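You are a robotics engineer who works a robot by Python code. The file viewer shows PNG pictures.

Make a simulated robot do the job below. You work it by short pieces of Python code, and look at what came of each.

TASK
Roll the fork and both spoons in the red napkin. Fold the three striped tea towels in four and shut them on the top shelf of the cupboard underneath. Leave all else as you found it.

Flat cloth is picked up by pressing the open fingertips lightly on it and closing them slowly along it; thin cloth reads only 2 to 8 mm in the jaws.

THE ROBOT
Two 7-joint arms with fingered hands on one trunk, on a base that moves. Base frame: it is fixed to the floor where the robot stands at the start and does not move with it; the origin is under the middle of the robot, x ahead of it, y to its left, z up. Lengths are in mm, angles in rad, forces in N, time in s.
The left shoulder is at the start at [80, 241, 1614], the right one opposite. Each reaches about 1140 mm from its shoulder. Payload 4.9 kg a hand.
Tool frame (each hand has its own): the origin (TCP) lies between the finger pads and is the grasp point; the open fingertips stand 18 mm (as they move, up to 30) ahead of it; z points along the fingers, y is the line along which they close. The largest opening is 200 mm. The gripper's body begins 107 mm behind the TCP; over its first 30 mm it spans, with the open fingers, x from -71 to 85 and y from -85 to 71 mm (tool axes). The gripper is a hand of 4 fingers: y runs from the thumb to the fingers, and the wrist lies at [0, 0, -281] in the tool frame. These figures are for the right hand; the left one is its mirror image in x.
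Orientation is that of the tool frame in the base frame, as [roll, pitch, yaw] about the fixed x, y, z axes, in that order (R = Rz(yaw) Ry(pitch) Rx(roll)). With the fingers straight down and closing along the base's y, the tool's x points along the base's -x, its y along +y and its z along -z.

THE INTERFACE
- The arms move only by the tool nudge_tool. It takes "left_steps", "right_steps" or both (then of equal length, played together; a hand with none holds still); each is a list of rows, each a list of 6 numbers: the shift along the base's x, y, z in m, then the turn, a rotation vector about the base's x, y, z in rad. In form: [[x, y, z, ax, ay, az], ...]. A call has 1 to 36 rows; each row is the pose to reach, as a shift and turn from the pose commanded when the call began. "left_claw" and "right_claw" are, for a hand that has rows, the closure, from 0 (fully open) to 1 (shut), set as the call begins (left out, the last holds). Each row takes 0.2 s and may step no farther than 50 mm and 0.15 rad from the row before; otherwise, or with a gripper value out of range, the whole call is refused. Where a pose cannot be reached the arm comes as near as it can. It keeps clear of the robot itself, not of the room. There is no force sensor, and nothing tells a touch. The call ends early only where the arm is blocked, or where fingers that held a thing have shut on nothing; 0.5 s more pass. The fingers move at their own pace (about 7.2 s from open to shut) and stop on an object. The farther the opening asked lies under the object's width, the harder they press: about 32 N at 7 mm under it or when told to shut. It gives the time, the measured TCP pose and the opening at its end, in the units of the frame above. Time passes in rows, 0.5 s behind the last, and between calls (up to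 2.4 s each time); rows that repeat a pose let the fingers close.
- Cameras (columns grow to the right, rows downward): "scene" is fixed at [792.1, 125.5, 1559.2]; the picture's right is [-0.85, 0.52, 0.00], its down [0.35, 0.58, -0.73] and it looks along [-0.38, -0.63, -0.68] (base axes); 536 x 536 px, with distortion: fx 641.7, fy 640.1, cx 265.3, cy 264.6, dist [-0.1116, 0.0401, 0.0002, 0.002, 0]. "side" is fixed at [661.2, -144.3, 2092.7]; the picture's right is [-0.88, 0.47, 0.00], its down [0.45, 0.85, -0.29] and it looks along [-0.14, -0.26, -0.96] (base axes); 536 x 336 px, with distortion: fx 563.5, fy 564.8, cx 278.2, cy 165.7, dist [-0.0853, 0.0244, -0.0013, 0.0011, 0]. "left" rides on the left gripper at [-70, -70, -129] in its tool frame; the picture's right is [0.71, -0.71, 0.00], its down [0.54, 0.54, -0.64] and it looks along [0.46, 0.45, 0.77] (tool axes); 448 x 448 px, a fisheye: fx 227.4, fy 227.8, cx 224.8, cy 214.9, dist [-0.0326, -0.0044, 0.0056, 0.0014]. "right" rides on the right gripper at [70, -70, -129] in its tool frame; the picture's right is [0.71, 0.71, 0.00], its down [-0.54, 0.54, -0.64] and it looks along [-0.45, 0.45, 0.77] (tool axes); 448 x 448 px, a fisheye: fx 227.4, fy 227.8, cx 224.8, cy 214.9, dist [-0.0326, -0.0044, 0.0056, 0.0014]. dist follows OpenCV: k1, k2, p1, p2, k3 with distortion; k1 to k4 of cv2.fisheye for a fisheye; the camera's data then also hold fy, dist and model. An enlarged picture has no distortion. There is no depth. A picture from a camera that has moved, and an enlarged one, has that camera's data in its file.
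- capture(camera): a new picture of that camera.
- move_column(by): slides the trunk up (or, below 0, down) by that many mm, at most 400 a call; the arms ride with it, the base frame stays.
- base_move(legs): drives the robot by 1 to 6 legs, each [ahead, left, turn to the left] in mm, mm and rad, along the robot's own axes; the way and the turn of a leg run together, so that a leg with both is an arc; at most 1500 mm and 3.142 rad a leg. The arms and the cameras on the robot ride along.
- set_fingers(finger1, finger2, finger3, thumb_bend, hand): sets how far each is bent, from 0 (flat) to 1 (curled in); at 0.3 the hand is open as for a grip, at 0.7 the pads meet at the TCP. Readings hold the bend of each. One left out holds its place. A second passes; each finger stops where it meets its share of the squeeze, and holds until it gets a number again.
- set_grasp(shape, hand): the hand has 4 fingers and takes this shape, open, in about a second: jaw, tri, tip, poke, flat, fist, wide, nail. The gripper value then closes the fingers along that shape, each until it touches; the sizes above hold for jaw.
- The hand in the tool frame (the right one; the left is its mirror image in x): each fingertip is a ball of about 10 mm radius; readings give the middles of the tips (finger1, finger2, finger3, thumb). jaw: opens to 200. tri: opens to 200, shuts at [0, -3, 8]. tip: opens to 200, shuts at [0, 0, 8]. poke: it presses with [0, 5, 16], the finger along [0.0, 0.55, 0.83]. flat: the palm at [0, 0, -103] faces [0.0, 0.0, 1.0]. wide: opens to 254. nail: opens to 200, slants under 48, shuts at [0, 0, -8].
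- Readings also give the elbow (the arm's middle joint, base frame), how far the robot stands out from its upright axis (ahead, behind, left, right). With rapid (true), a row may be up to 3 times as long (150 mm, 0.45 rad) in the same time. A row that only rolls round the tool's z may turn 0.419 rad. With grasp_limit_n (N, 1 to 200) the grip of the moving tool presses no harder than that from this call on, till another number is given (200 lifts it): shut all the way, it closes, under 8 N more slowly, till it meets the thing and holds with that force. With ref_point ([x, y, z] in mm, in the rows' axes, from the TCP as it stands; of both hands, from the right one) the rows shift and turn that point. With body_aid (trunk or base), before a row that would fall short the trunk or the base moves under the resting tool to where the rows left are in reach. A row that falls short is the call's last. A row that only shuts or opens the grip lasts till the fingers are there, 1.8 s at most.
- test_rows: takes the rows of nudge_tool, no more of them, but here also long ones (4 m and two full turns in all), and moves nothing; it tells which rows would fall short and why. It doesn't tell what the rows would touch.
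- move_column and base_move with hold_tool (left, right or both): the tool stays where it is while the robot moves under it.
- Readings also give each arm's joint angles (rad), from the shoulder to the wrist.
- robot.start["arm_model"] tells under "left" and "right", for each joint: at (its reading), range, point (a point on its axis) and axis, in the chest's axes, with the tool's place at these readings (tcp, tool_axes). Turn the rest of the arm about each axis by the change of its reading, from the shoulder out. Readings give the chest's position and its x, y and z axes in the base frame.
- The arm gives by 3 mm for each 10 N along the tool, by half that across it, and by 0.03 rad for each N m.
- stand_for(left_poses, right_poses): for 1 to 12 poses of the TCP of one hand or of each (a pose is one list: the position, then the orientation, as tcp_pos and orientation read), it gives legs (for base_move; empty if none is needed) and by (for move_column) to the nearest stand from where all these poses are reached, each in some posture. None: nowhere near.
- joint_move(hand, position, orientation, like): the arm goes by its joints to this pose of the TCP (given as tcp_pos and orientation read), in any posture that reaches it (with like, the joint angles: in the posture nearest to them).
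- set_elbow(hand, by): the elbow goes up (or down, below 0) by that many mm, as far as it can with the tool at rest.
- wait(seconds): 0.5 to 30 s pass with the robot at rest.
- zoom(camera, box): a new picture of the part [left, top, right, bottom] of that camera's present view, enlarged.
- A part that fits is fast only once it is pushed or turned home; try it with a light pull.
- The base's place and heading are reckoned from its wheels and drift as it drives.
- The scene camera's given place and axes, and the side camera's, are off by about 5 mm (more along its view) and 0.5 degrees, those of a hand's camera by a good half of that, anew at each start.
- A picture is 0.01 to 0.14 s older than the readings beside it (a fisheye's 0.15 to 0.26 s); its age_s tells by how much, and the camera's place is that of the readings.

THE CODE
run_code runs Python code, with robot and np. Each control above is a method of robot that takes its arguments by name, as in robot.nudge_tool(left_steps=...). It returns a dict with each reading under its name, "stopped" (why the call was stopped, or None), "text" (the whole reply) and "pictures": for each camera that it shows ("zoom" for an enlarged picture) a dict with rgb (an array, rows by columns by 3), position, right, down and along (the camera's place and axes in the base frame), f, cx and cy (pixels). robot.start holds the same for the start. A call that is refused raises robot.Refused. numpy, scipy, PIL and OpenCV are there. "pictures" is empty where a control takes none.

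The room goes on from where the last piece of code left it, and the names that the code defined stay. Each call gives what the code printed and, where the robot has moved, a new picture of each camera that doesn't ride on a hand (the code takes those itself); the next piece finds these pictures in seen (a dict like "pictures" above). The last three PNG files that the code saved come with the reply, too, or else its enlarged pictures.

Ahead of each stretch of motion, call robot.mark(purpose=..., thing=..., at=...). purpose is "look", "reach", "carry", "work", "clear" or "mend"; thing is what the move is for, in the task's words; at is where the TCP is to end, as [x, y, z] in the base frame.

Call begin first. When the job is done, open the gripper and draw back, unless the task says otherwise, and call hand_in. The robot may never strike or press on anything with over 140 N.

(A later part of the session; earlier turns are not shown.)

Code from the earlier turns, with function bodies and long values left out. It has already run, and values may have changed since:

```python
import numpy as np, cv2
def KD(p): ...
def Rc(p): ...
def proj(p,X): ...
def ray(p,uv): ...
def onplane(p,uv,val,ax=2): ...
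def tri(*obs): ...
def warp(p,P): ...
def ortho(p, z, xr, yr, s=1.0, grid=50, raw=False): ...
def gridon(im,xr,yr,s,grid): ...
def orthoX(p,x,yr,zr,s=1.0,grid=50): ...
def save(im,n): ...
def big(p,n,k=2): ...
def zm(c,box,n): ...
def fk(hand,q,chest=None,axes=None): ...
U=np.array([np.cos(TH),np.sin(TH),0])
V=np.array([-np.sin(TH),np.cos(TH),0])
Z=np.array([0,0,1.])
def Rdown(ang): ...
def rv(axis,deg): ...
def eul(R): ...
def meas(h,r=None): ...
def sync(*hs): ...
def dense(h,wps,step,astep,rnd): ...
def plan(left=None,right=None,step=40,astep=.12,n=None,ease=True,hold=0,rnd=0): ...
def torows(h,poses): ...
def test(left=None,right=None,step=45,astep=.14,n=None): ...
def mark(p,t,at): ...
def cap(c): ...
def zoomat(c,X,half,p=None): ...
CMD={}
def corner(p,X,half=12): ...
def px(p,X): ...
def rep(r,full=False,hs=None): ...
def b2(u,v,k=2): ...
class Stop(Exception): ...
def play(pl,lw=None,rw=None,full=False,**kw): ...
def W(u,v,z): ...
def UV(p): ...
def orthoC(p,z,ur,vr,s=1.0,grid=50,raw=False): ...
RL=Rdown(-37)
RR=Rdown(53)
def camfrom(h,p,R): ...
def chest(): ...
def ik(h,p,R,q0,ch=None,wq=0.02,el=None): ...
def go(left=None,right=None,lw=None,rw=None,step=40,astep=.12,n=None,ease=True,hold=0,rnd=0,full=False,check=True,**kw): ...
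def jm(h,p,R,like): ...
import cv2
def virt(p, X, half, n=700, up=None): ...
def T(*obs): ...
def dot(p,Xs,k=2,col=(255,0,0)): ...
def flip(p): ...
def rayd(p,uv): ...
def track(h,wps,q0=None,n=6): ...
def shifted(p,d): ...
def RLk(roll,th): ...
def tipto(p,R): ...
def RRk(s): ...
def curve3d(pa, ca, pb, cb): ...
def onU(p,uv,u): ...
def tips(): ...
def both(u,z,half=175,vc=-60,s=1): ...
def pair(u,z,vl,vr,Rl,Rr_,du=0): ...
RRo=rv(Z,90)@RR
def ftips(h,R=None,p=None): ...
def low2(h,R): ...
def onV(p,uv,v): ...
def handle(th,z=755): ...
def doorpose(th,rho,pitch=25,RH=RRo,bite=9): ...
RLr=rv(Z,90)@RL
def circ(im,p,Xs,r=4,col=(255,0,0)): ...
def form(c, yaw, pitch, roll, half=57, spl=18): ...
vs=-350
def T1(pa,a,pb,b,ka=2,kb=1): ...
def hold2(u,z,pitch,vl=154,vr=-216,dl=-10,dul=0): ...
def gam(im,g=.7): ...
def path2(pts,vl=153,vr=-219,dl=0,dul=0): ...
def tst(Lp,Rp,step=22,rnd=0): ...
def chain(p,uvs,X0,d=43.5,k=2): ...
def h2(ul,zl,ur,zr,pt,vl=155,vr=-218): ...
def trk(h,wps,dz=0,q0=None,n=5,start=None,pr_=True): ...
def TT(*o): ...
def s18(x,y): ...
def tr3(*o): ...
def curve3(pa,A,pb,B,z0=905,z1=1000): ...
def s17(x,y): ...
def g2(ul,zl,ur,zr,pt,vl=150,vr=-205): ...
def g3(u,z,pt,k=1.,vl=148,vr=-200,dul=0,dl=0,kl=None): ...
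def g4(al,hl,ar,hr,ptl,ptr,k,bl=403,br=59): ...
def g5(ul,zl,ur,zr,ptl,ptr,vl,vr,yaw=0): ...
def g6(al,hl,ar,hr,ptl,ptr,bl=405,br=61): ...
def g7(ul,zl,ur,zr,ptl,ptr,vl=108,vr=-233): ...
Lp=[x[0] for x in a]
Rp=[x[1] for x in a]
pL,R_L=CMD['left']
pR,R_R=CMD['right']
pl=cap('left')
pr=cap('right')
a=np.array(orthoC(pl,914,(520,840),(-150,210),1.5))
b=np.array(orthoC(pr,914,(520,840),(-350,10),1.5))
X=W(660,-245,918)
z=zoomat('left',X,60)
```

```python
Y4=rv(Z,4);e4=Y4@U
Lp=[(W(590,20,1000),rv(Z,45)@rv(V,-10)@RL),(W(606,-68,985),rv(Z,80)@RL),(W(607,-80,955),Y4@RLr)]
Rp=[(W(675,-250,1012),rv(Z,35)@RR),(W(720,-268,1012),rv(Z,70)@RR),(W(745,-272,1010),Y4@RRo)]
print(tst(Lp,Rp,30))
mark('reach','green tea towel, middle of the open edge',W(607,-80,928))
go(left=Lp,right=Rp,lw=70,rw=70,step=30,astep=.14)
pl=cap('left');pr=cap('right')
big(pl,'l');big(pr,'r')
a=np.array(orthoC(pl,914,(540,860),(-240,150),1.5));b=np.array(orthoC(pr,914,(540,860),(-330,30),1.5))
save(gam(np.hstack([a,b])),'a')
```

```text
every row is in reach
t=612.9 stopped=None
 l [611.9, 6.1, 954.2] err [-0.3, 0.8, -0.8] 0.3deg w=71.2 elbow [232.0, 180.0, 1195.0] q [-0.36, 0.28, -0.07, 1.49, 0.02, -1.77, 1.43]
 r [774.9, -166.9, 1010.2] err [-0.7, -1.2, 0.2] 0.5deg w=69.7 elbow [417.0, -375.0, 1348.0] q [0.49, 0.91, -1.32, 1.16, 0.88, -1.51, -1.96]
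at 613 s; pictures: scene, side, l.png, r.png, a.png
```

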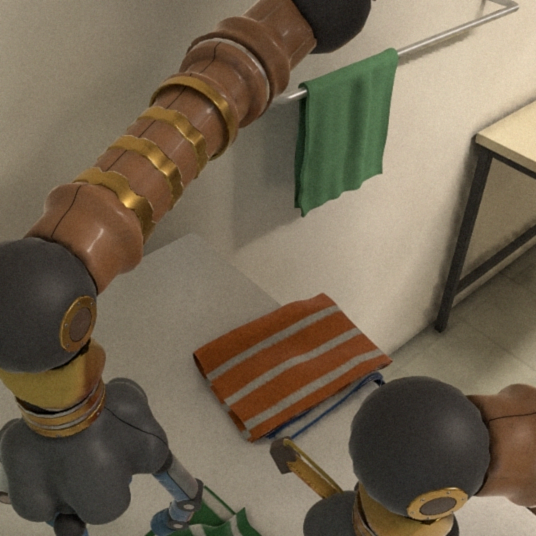

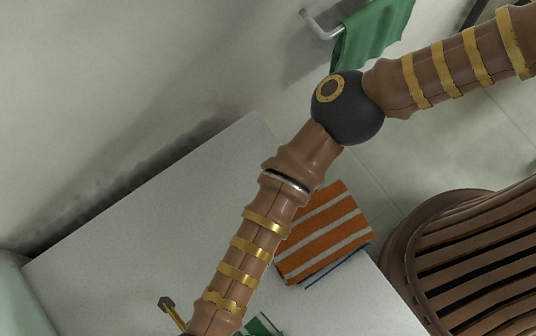

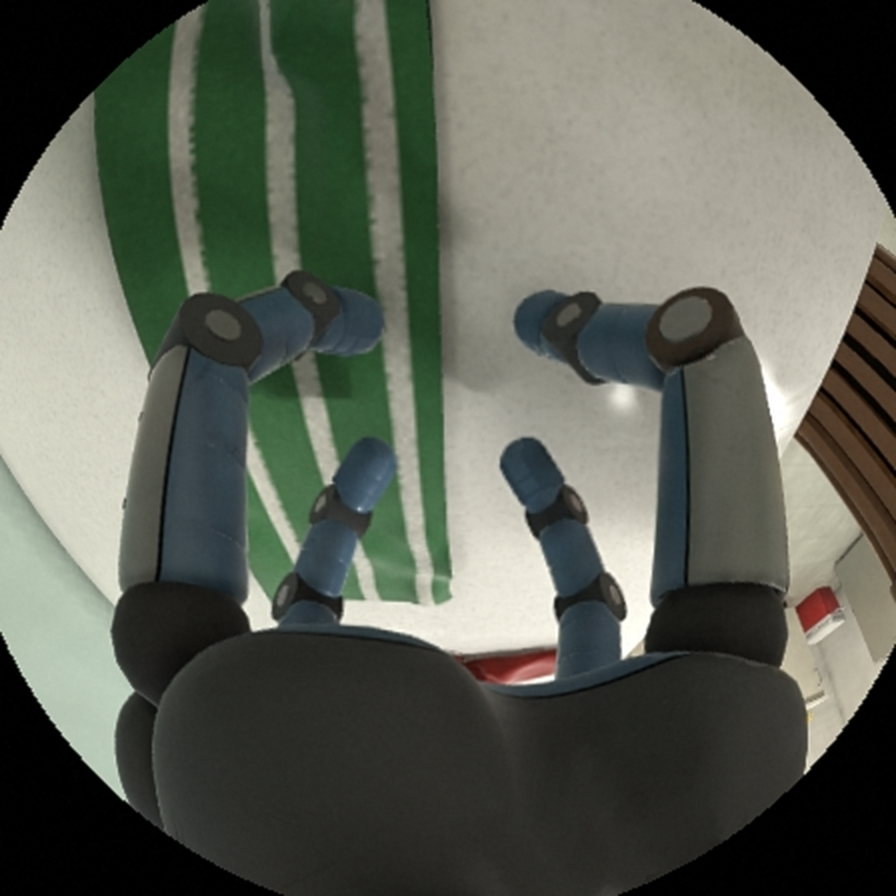

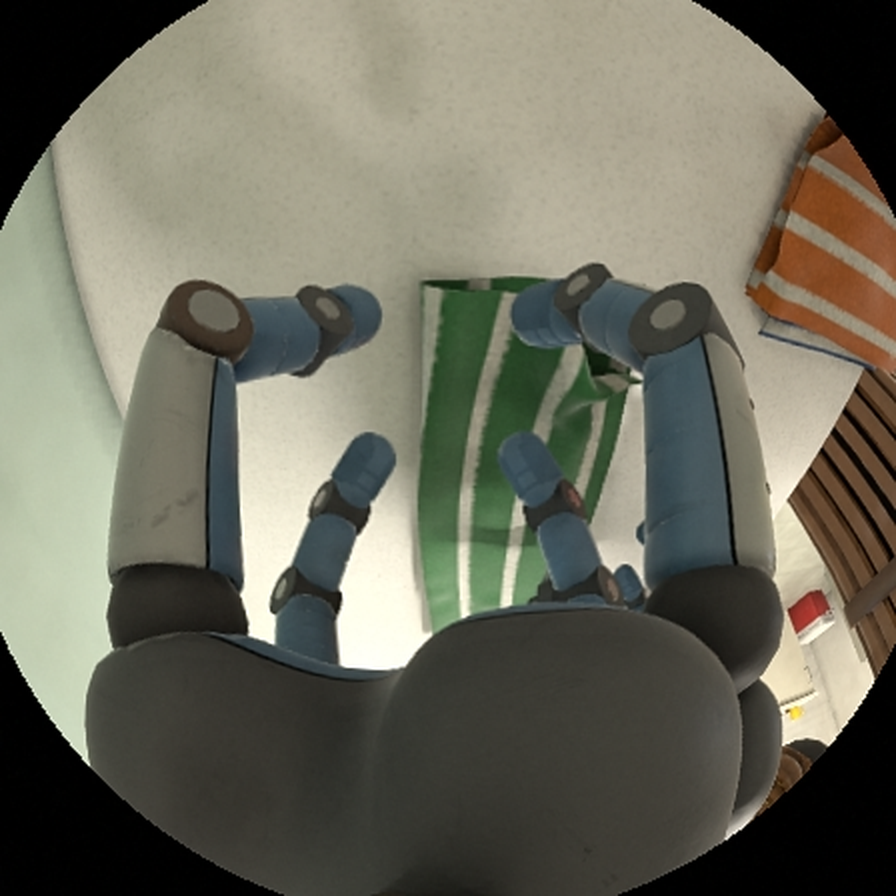

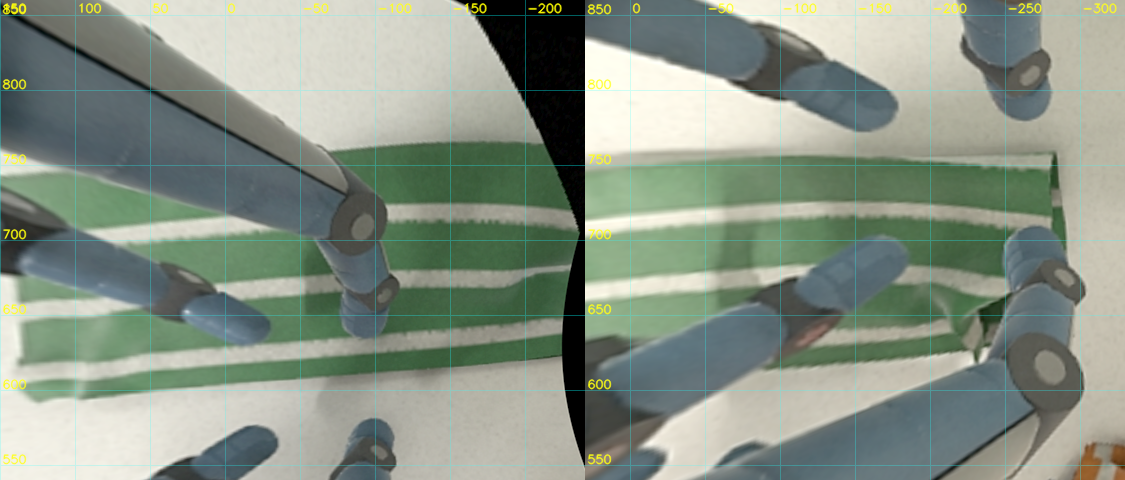

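```python
c=W(608,-79,928.3);RL4=Y4@RLr;RR4=Y4@RRo
go(left=[(c,RL4)],step=10,hold=1,full=True)
go(left=[(c+24*e4+Z*1.5,RL4)],lw=0,n=13,ease=False,hold=3,grasp_limit_n=4,full=True)
pl=cap('left');big(pl,'l')
z=zoomat('left',CMD['left'][0]-Z*8,55);save(gam(cv2.resize(z['rgb'],None,fx=1.6,fy=1.6,interpolation=cv2.INTER_CUBIC),.55),'lz')
```

```text
t=614.6 stopped=None
 l [613.8, 6.9, 930.3] err [0.7, 0.5, 2.0] 0.6deg w=71.4 elbow [230.0, 181.0, 1195.0] q [-0.36, 0.28, -0.07, 1.44, 0.01, -1.71, 1.42]
    tips [[-43.6, -0.2, 8.3], [0.2, 43.4, 8.0], [44.0, -0.2, 8.1], [-0.2, -44.9, 7.3]] bend [0.56, 0.56, 0.56, 0.55]
t=618.0 stopped=None
 l [637.0, 11.4, 932.6] err [0.4, 0.0, 2.8] 0.4deg w=3.4 elbow [250.0, 176.0, 1203.0] q [-0.35, 0.33, -0.06, 1.38, 0.02, -1.7, 1.4]
    tips [[-13.1, -2.2, 9.1], [0.5, 17.6, 10.1], [14.2, 0.6, 9.6], [-0.1, -11.7, 8.7]] bend [0.68, 0.66, 0.67, 0.7]
at 618 s; pictures: scene, side, l.png, lz.png
```

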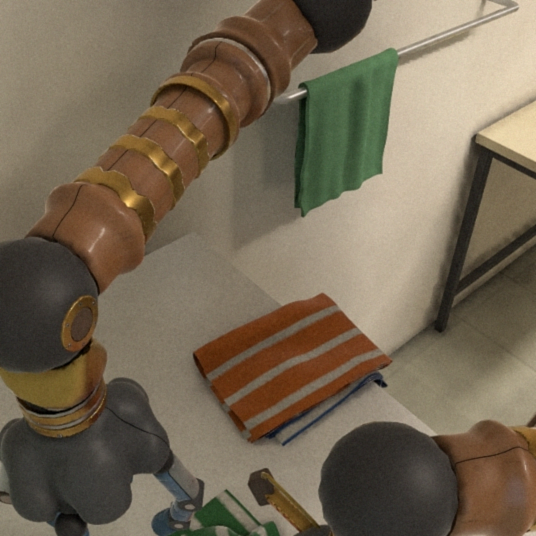

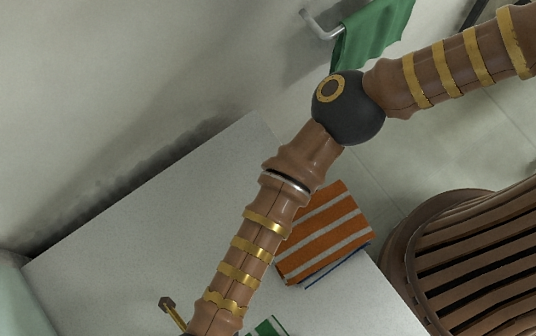

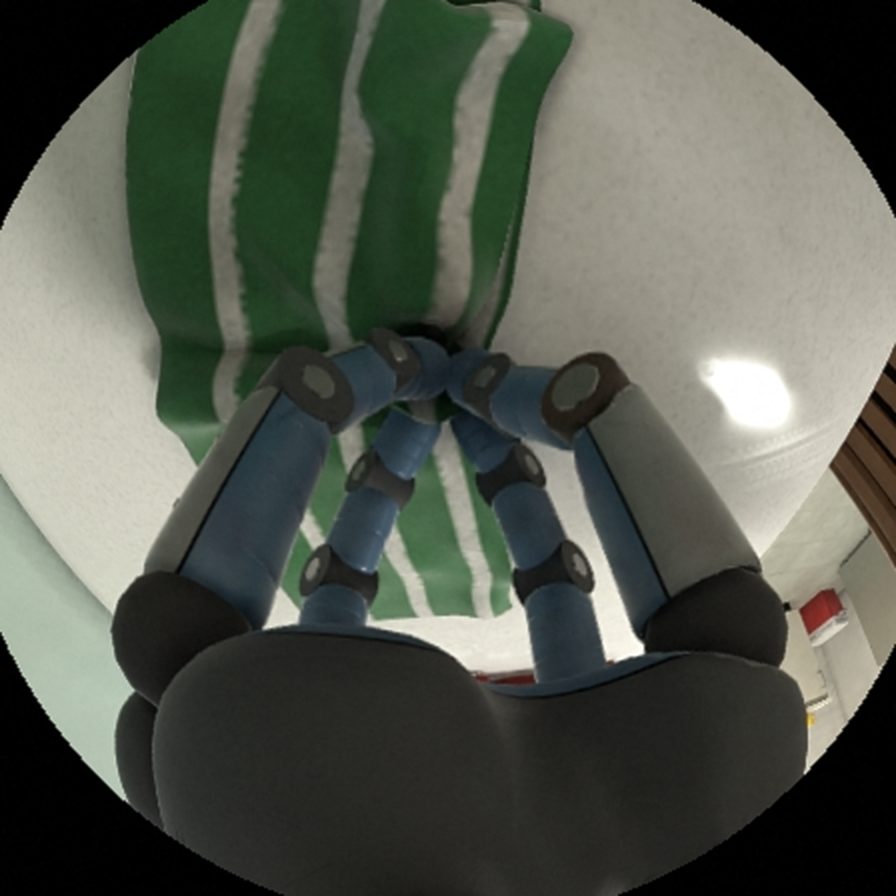

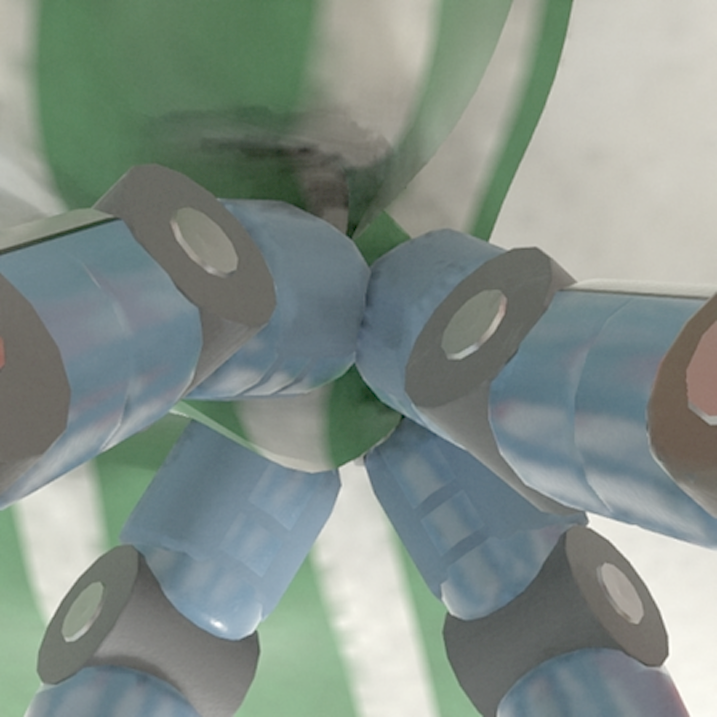

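```python
t0=tips()[0];t0[2]=0
Lp=[tipto(t0-1*e4+Z*928,Y4@rv(V,-14)@RLr),tipto(t0-3*e4+Z*934,Y4@rv(V,-30)@RLr),tipto(t0-4*e4+Z*936,Y4@rv(V,-36)@RLr)]
Rp=[(W(750,-250,1010),RR4),(W(760,-170,1005),RR4),(W(764,-68,975),RR4)]
print(tst(Lp,Rp,25))
mark('reach','green tea towel, middle of the crease',W(764,-68,928))
go(left=Lp,right=Rp,lw=0,step=22,astep=.08,grasp_limit_n=15)
pl=cap('left');pr=cap('right')
big(pr,'r')
z=zoomat('left',tips()[0]+W(0,-25,-15),70);save(gam(cv2.resize(z['rgb'],None,fx=1.8,fy=1.8,interpolation=cv2.INTER_CUBIC),.55),'lz')
a=np.array(orthoC(pl,914,(540,860),(-320,180),1.3));b=np.array(orthoC(pr,914,(540,860),(-320,180),1.3))
save(gam(np.hstack([a,b])),'a')
```

```text
every row is in reach
t=621.6 stopped=None
 l [626.6, 10.1, 943.7] err [0.3, 0.9, -1.2] 0.2deg w=2.9 elbow [120.0, 214.0, 1167.0] q [-0.43, 0.02, -0.18, 1.67, -0.47, -1.25, 1.65]
 r [765.2, 38.3, 975.3] err [-0.8, -0.7, 0.3] 0.6deg w=69.7 elbow [452.0, -217.0, 1363.0] q [0.04, 0.95, -1.24, 0.85, 0.9, -1.38, -1.8]
at 622 s; pictures: scene, side, r.png, lz.png, a.png
```

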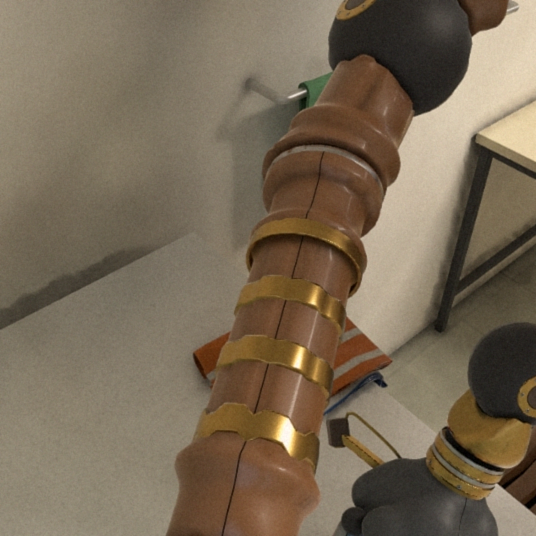

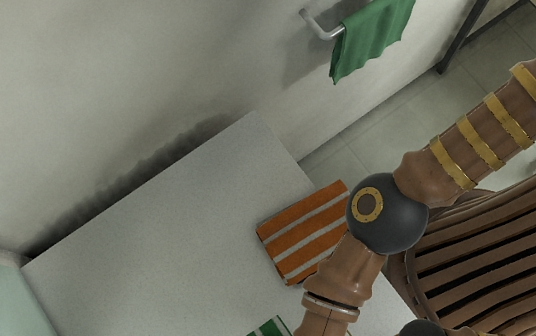

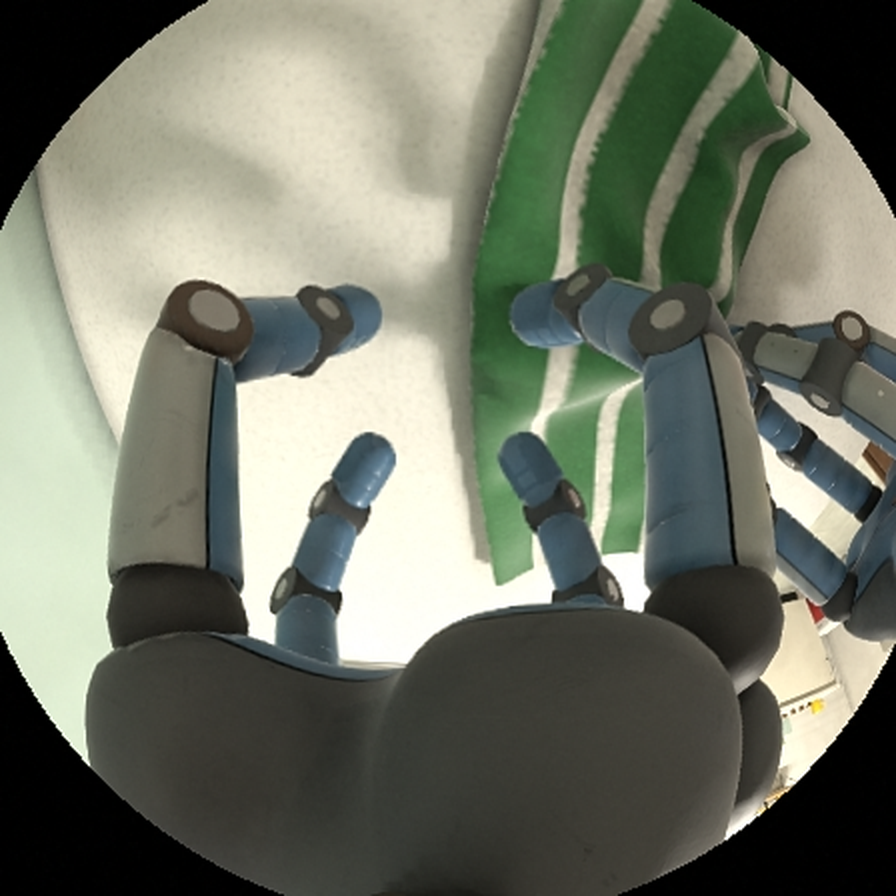

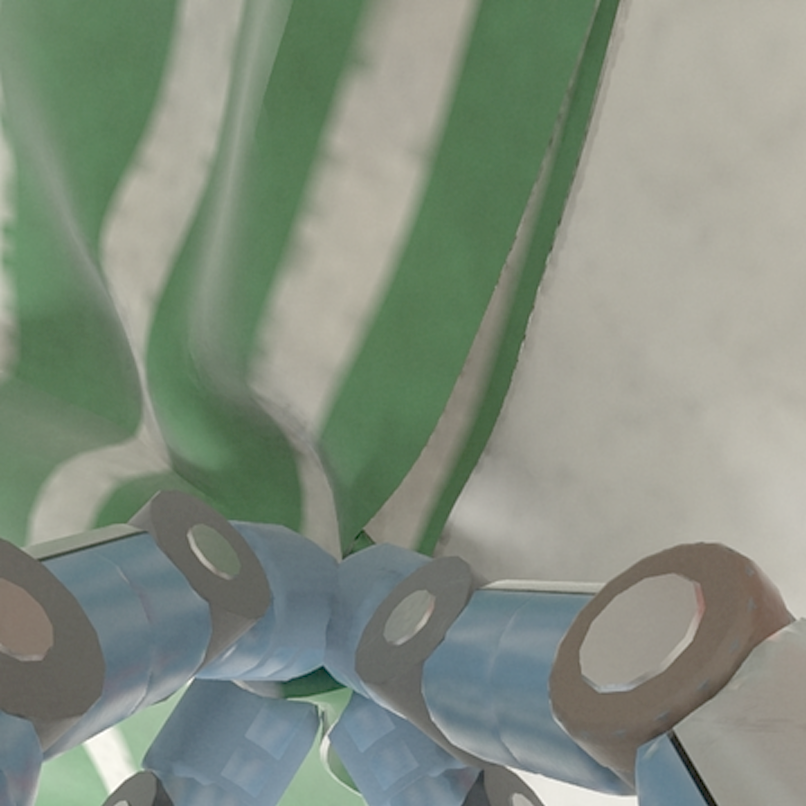

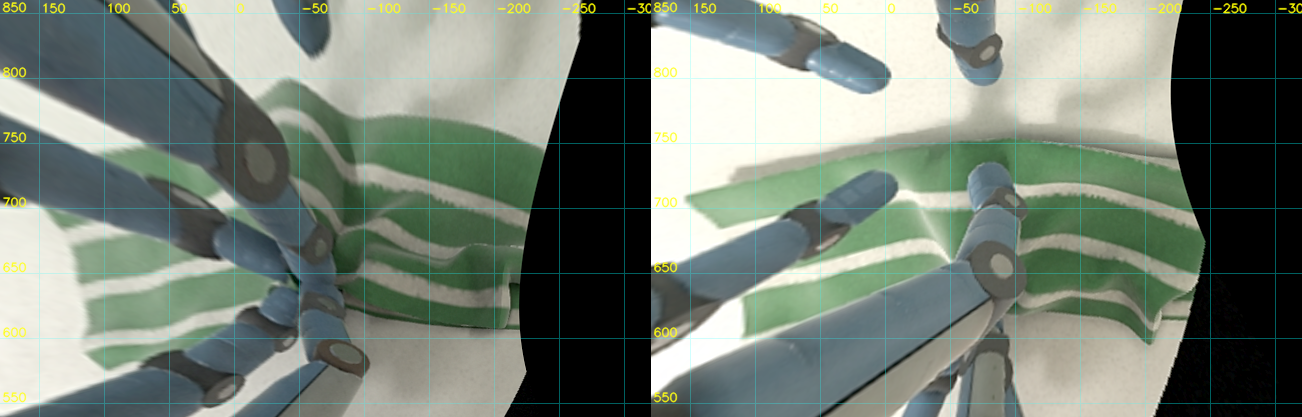

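```python
c=W(758,-69,926.3)
go(right=[(c+Z*15,RR4),(c,RR4)],step=12,hold=2,full=True)
pr=cap('right');big(pr,'r0')
go(right=[(c-22*e4+Z*1.6,RR4)],rw=0,n=13,ease=False,hold=3,grasp_limit_n=4,full=True)
pr=cap('right');big(pr,'r')
z=zoomat('right',CMD['right'][0]-Z*8,55);save(gam(cv2.resize(z['rgb'],None,fx=1.6,fy=1.6,interpolation=cv2.INTER_CUBIC),.55),'lz')
print([UV(t).round() for t in tips()])
```

```text
t=623.3 stopped=None
 r [759.0, 37.2, 928.3] err [-1.2, 0.0, 2.0] 0.7deg w=69.9 elbow [443.0, -194.0, 1354.0] q [-0.02, 0.92, -1.22, 0.71, 0.9, -1.29, -1.85]
    tips [[44.8, -0.2, 7.3], [0.5, 44.7, 8.3], [-45.6, 0.0, 7.5], [0.5, -45.1, 8.5]] bend [0.56, 0.56, 0.56, 0.56]
t=626.6 stopped=None
 r [738.4, 32.1, 930.4] err [-0.3, -0.5, 2.5] 0.4deg w=1.1 elbow [436.0, -225.0, 1339.0] q [0.07, 0.89, -1.28, 0.87, 0.88, -1.33, -1.78]
    tips [[16.0, 0.9, 9.9], [-0.7, 19.5, 9.5], [-14.3, 0.4, 10.5], [0.4, -11.5, 10.1]] bend [0.67, 0.66, 0.67, 0.7]
[array([628., -78., 936.]), array([736., -70., 917.])]
at 627 s; pictures: scene, side, r0.png, r.png, lz.png
```

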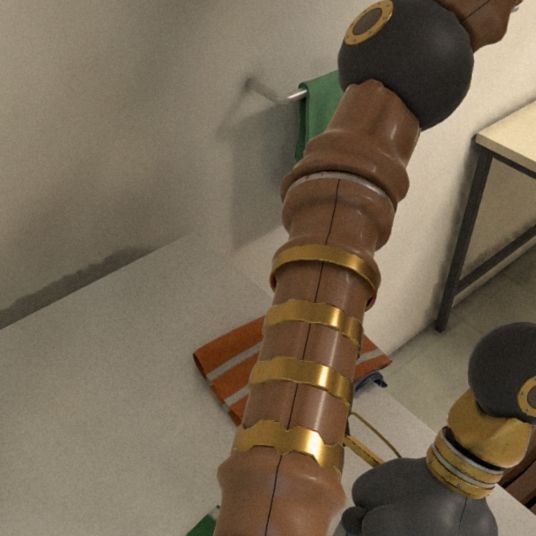

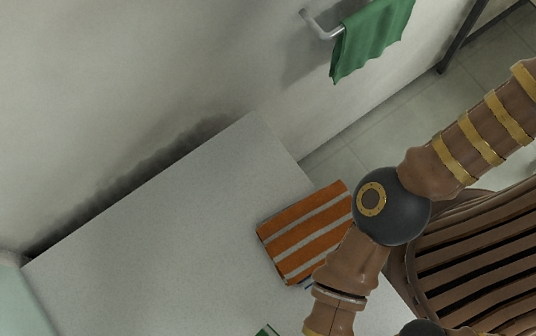

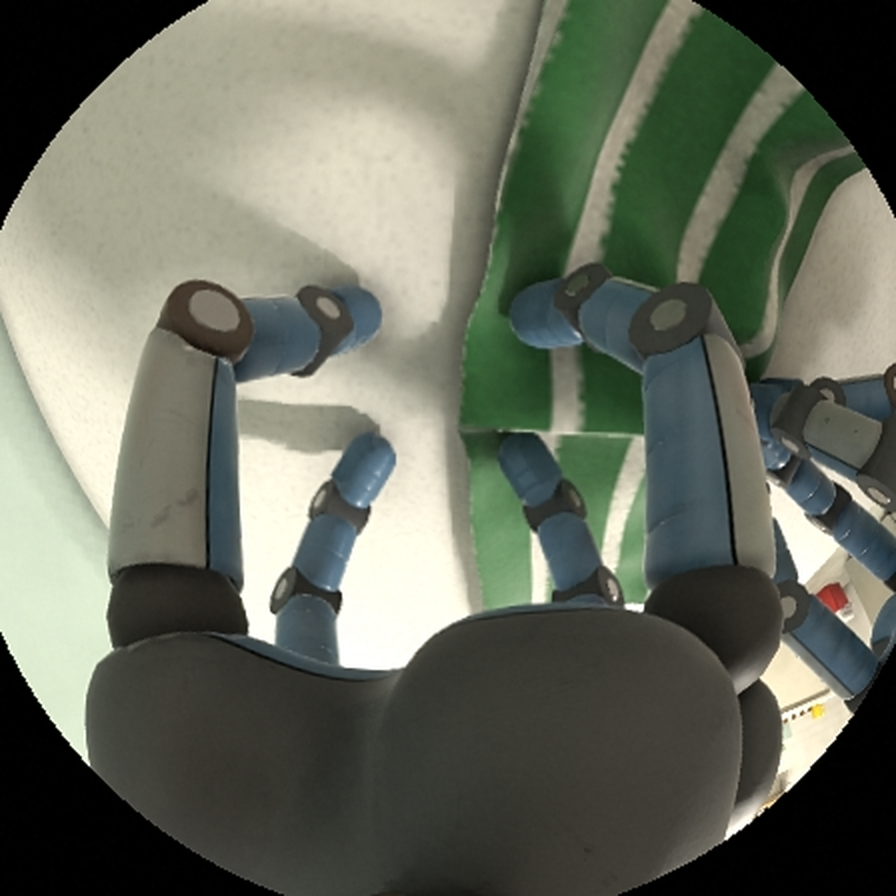

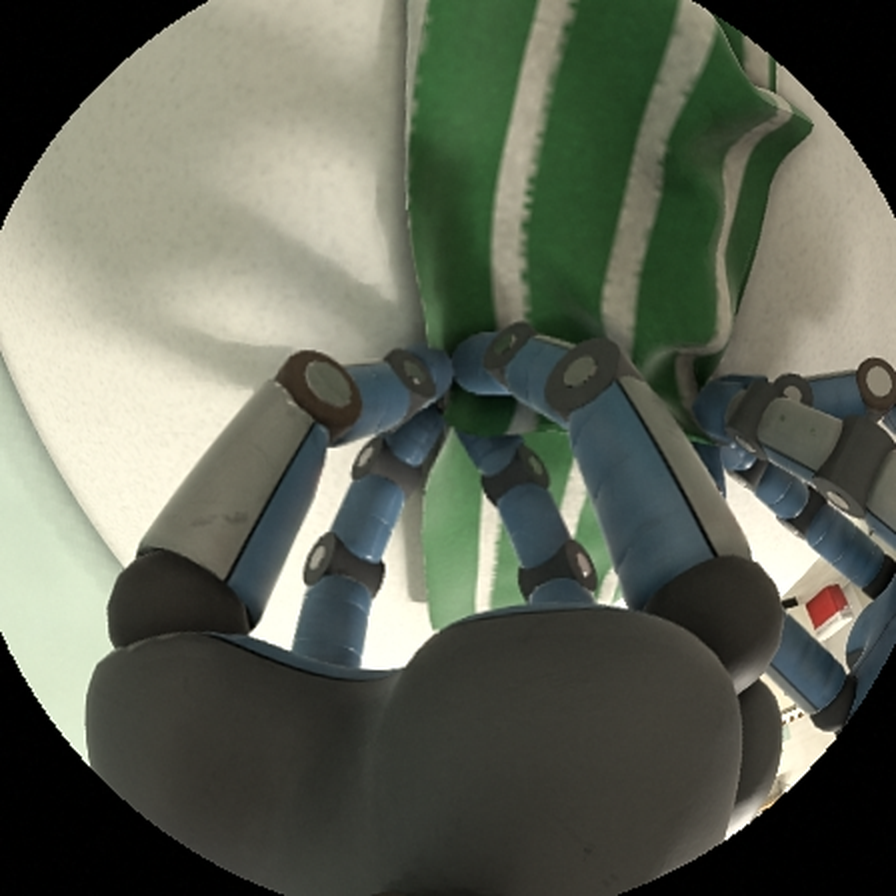

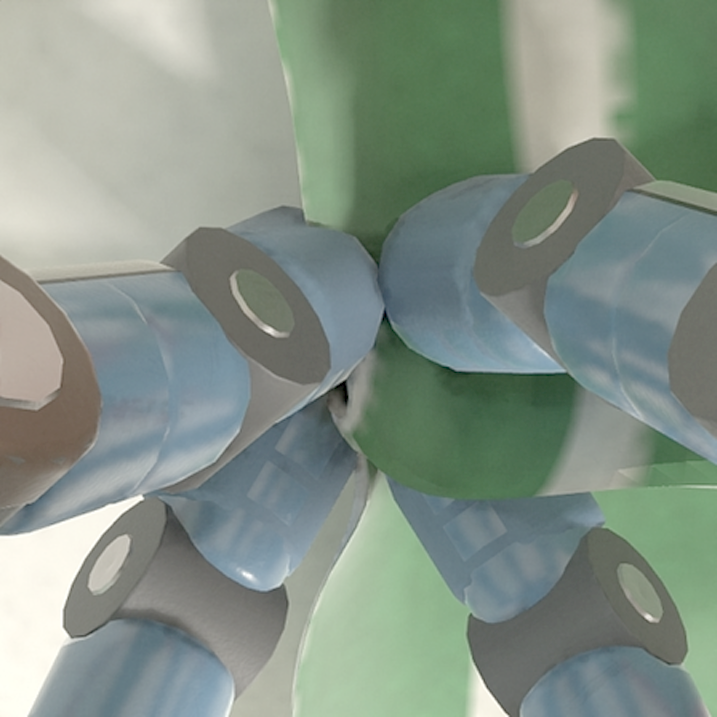

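```python
fp=[form(W(682,-74,950),4,-1,-18,55),form(W(682,-74,1015),4,-3,-17),form(W(672,-85,1140),-8,-12,-13)]
Lp=[f[0] for f in fp];Rp=[f[1] for f in fp]
print(tst(Lp,Rp,20))
mark('work','green tea towel, second fold',Lp[2][0])
go(left=Lp,right=Rp,lw=0,rw=0,step=20,grasp_limit_n=15,full=True)
pl=cap('left');pr=cap('right')
big(pl,'l');big(pr,'r')
z=zoomat('left',W(650,-85,1000),110);save(gam(cv2.resize(z['rgb'],None,fx=1.8,fy=1.8,interpolation=cv2.INTER_CUBIC),.55),'lz')
```

```text
every row is in reach
t=629.7 stopped=None
 l [612.5, 9.4, 1147.2] err [-0.3, 0.3, -0.9] 0.2deg w=2.9 elbow [115.0, 216.0, 1167.0] q [-0.43, 0.0, -0.19, 2.14, -0.43, -1.51, 1.28]
    tips [[-12.0, -2.2, 8.7], [-0.4, 14.9, 9.2], [11.3, 0.5, 10.2], [0.1, -9.6, 8.0]] bend [0.7, 0.68, 0.69, 0.7]
 r [731.4, 8.2, 1151.9] err [-1.6, -0.8, 1.0] 0.6deg w=1.7 elbow [444.0, -325.0, 1365.0] q [0.33, 0.95, -1.24, 1.51, 0.83, -1.7, -1.38]
    tips [[15.1, 1.1, 9.5], [0.2, 16.8, 9.1], [-9.4, 0.7, 8.2], [-0.2, -7.5, 8.4]] bend [0.68, 0.67, 0.7, 0.7]
at 631 s; pictures: scene, side, l.png, r.png, lz.png
```

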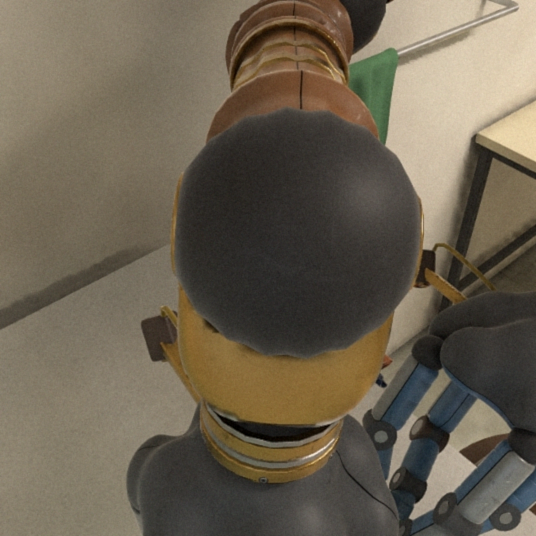

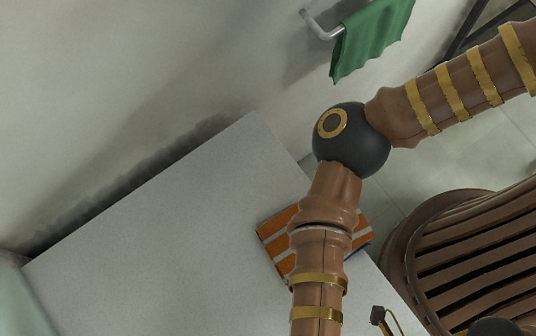

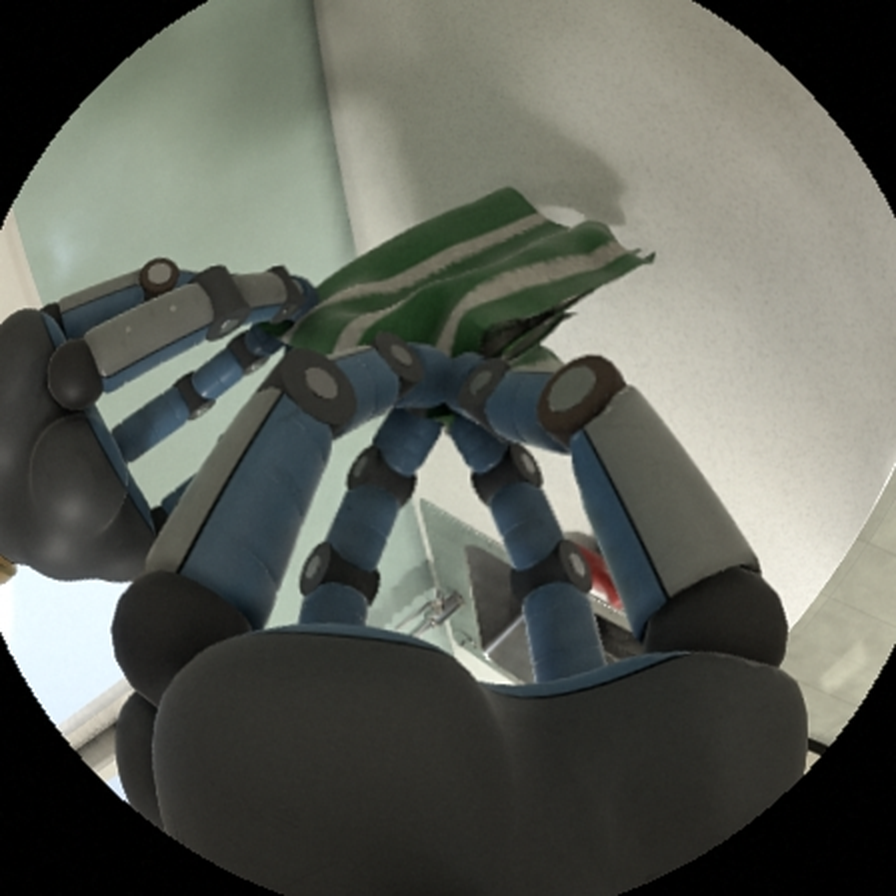

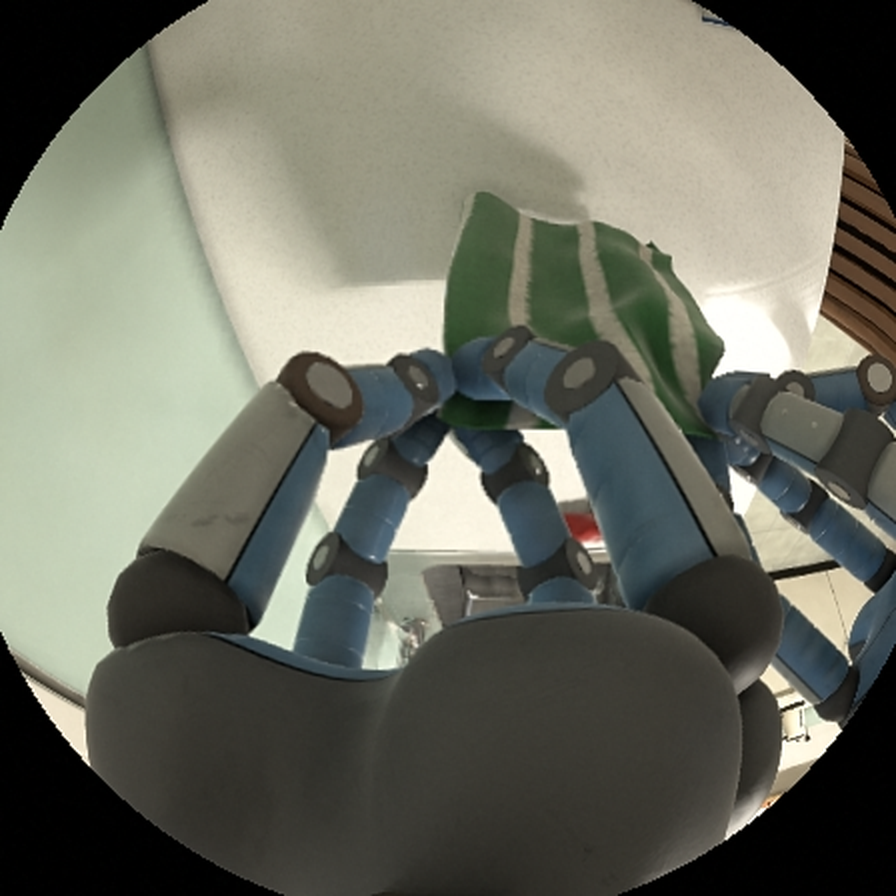

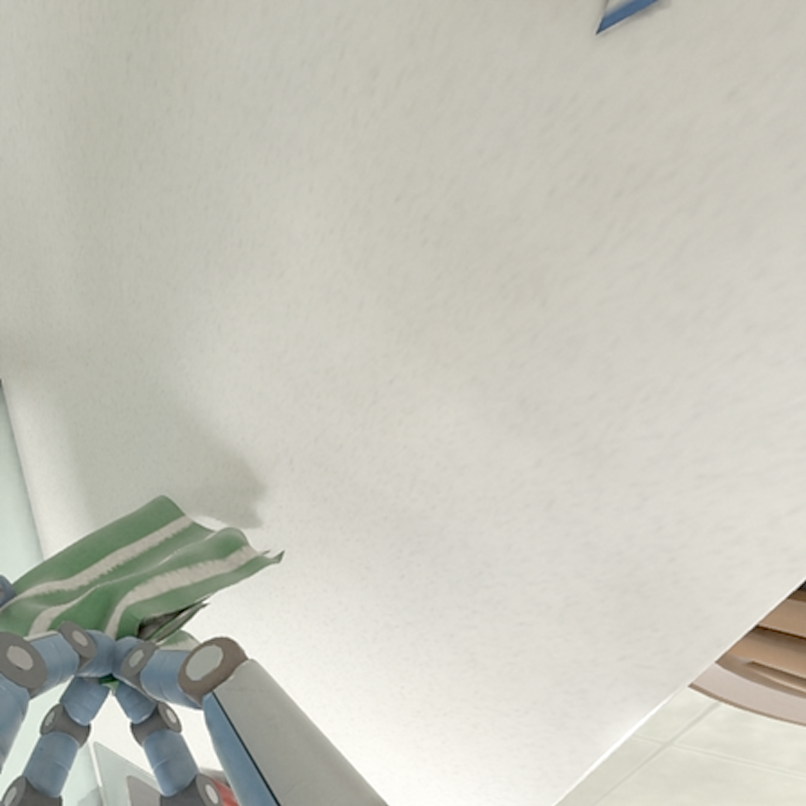

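```python
vg=-356
fp2=[form(W(640,-200,1195),-52,-22,-5,59),form(W(590,vg,1182),-90,-28,0,61)]
print(tst([f[0] for f in fp2],[f[1] for f in fp2],24))
mark('carry','green tea towel',fp2[-1][0][0])
go(left=[f[0] for f in fp2],right=[f[1] for f in fp2],step=24,astep=.1)
pl=cap('left');pr=cap('right');ps=cap('scene');pd=cap('side')
big(pl,'l');big(pr,'r')
z=zoomat('scene',W(590,vg,1040),150);ZS3=z;save(gam(cv2.resize(z['rgb'],None,fx=1.7,fy=1.7,interpolation=cv2.INTER_CUBIC),.65),'sz')
```

```text
every row is in reach
t=635.3 stopped=None
 l [620.5, -208.2, 1190.4] err [0.5, -0.9, -0.8] 0.3deg w=2.5 elbow [253.0, 135.0, 1212.9] q [-0.48, 0.38, -0.34, 1.86, -0.07, -1.68, 0.08]
 r [636.8, -336.5, 1191.4] err [-1.1, -1.6, 0.2] 0.2deg w=1.3 elbow [174.0, -400.0, 1204.0] q [1.22, 0.36, -0.95, 2.06, 0.79, -1.8, -0.88]
at 636 s; pictures: scene, side, l.png, r.png, sz.png
```

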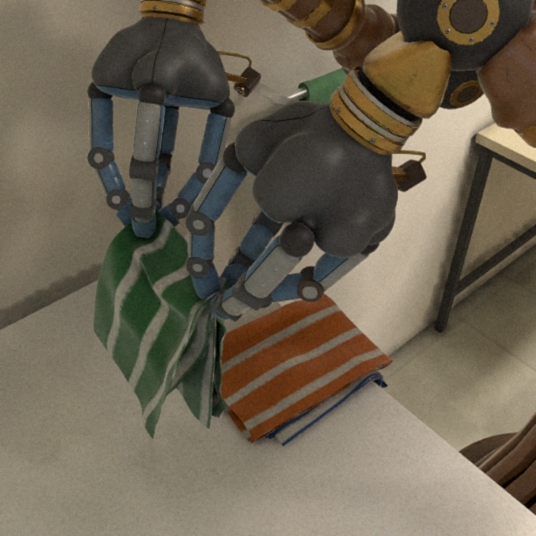

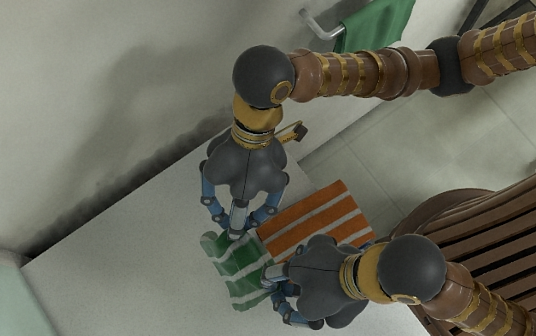

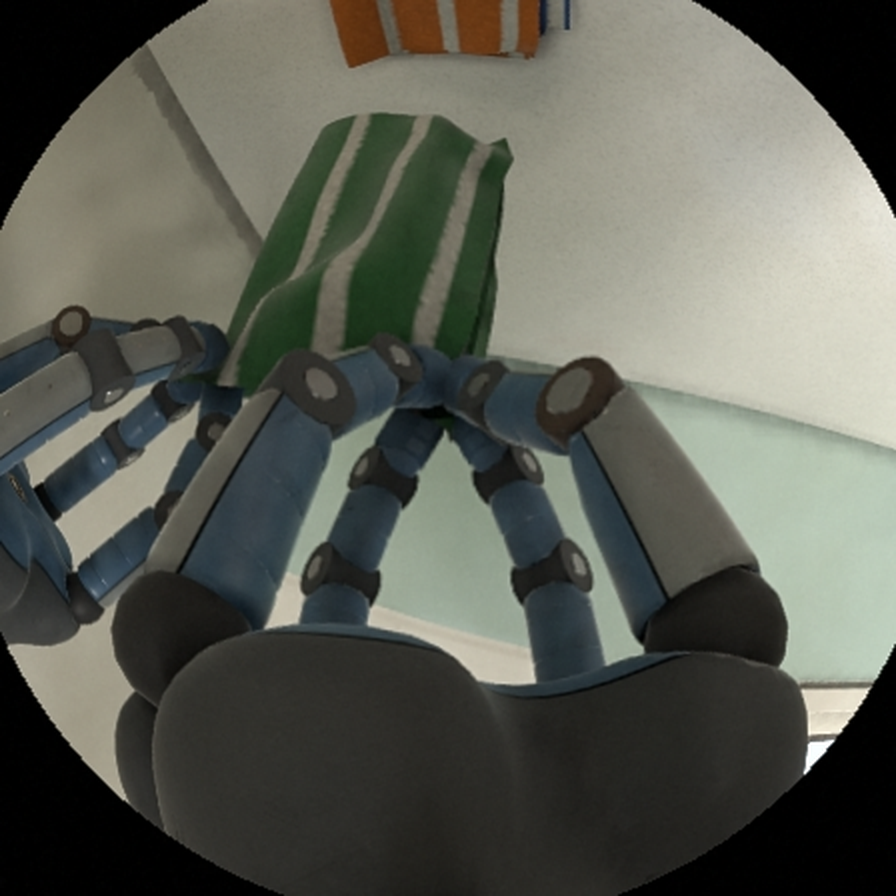

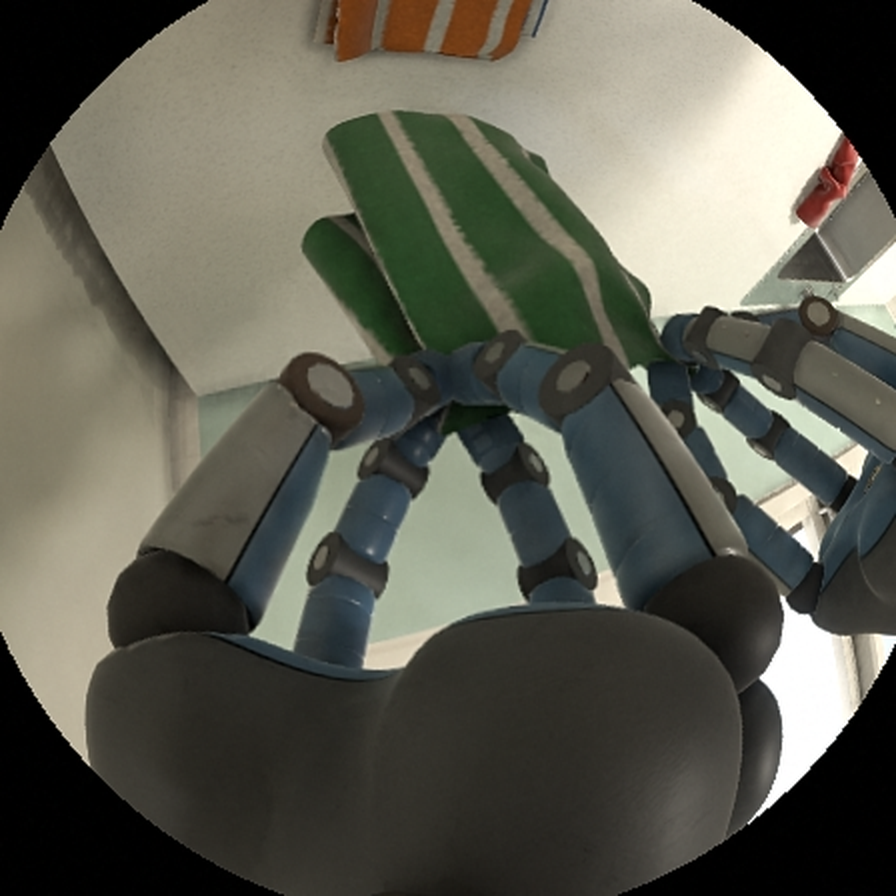

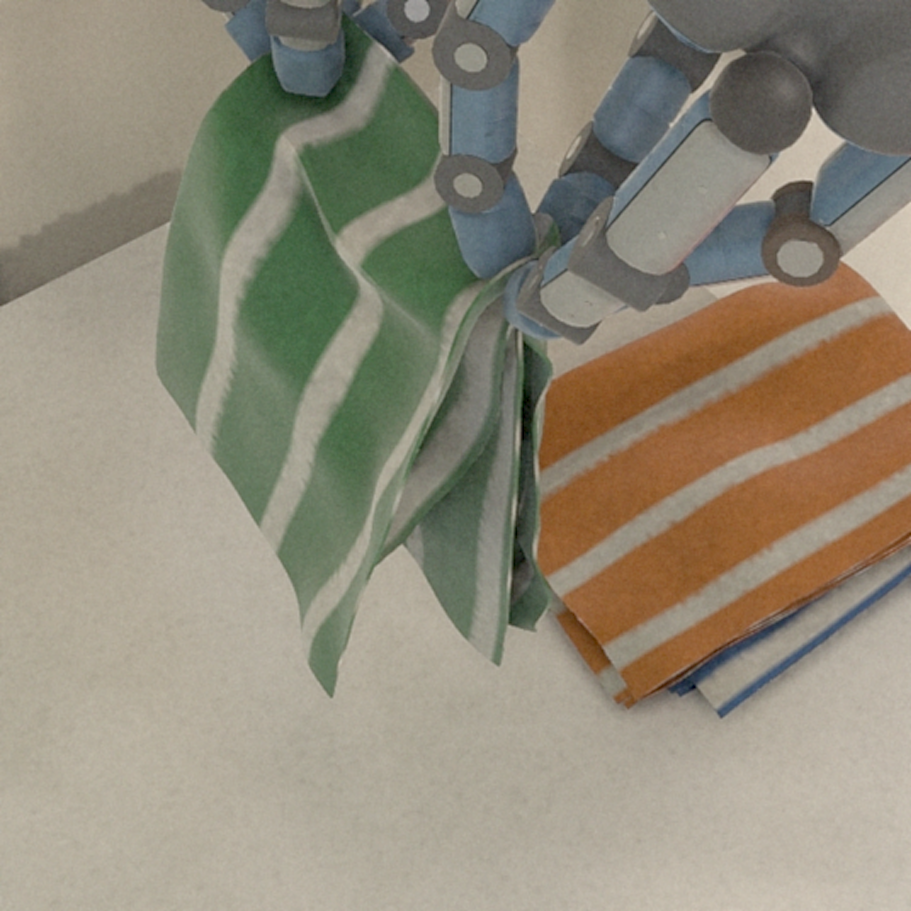

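```python
print('stripe a',TT((pl,(365,115)),(pr,(384,112))),'stripe b',TT((pl,(425,116)),(pr,(455,115))))
print('near L corner',tr3((pl,b2(506,139)),(ZS3,s17(535,630))),tr3((pl,b2(513,158)),(ZS3,s17(499,665))))
print('orange far R',TT((pl,(351,67)),(pr,(337,60))),'stripes',TT((pl,(398,52)),(pr,(378,50))),TT((pl,(452,53)),(pr,(432,52))),TT((pl,(510,51)),(pr,(487,55))))
print('far half R',[UV(onplane(pr,b2(304,245),zz)).round() for zz in (990,1005)],'far half L',[UV(onplane(ZS3,s17(332,697),zz)).round() for zz in (990,1005,1020)])
```

```text
stripe a (array([ 572., -408.,  992.]), [0.5, 0.5]) stripe b (array([ 574., -364.,  996.]), [0.3, 0.3])
near L corner (array([ 595.8, -313.2,  986.3]), [2.0, 2.0]) (array([ 613.3, -310.4,  984.1]), [1.5, 1.5])
orange far R (array([ 547., -433.,  949.]), [0.4, 0.4]) stripes (array([ 547., -403.,  928.]), [0.6, 0.6]) (array([ 552., -363.,  924.]), [0.4, 0.4]) (array([ 551., -320.,  924.]), [0.4, 0.4])
far half R [array([ 682., -465.,  990.]), array([ 668., -465., 1005.])] far half L [array([ 666., -331.,  990.]), array([ 670., -322., 1005.]), array([ 673., -313., 1020.])]
at 636 s; pictures: none, as the robot has not moved
```

```python
lay=[(594,1132,-29),(542,1098,-31),(490,1062,-32),(450,1030,-33),(402,983,-35),(372,953,-36)]
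fl=[form(W(u,vg,z),-90,pt,0,63) for u,z,pt in lay]
print(tst([f[0] for f in fl],[f[1] for f in fl],18))
mark('carry','green tea towel',fl[-1][0][0])
go(left=[f[0] for f in fl[:3]],right=[f[1] for f in fl[:3]],step=16)
pl=cap('left');pr=cap('right');ps=cap('scene')
big(pl,'l');big(pr,'r')
z=zoomat('scene',W(520,vs,960),170);save(gam(cv2.resize(z['rgb'],None,fx=1.6,fy=1.6,interpolation=cv2.INTER_CUBIC),.7),'sz')
```

```text
every row is in reach
t=640.5 stopped=None
 l [520.0, -220.6, 1070.0] err [-0.0, -1.2, -0.9] 0.4deg w=2.5 elbow [149.0, 179.0, 1174.0] q [-0.55, 0.12, -0.43, 1.87, -0.28, -1.43, 0.21]
 r [538.0, -351.5, 1070.5] err [-0.5, -0.6, -0.4] 0.3deg w=1.3 elbow [109.0, -199.0, 1167.0] q [1.51, -0.15, -0.84, 2.09, 0.53, -1.82, -1.52]
at 641 s; pictures: scene, side, l.png, r.png, sz.png
```

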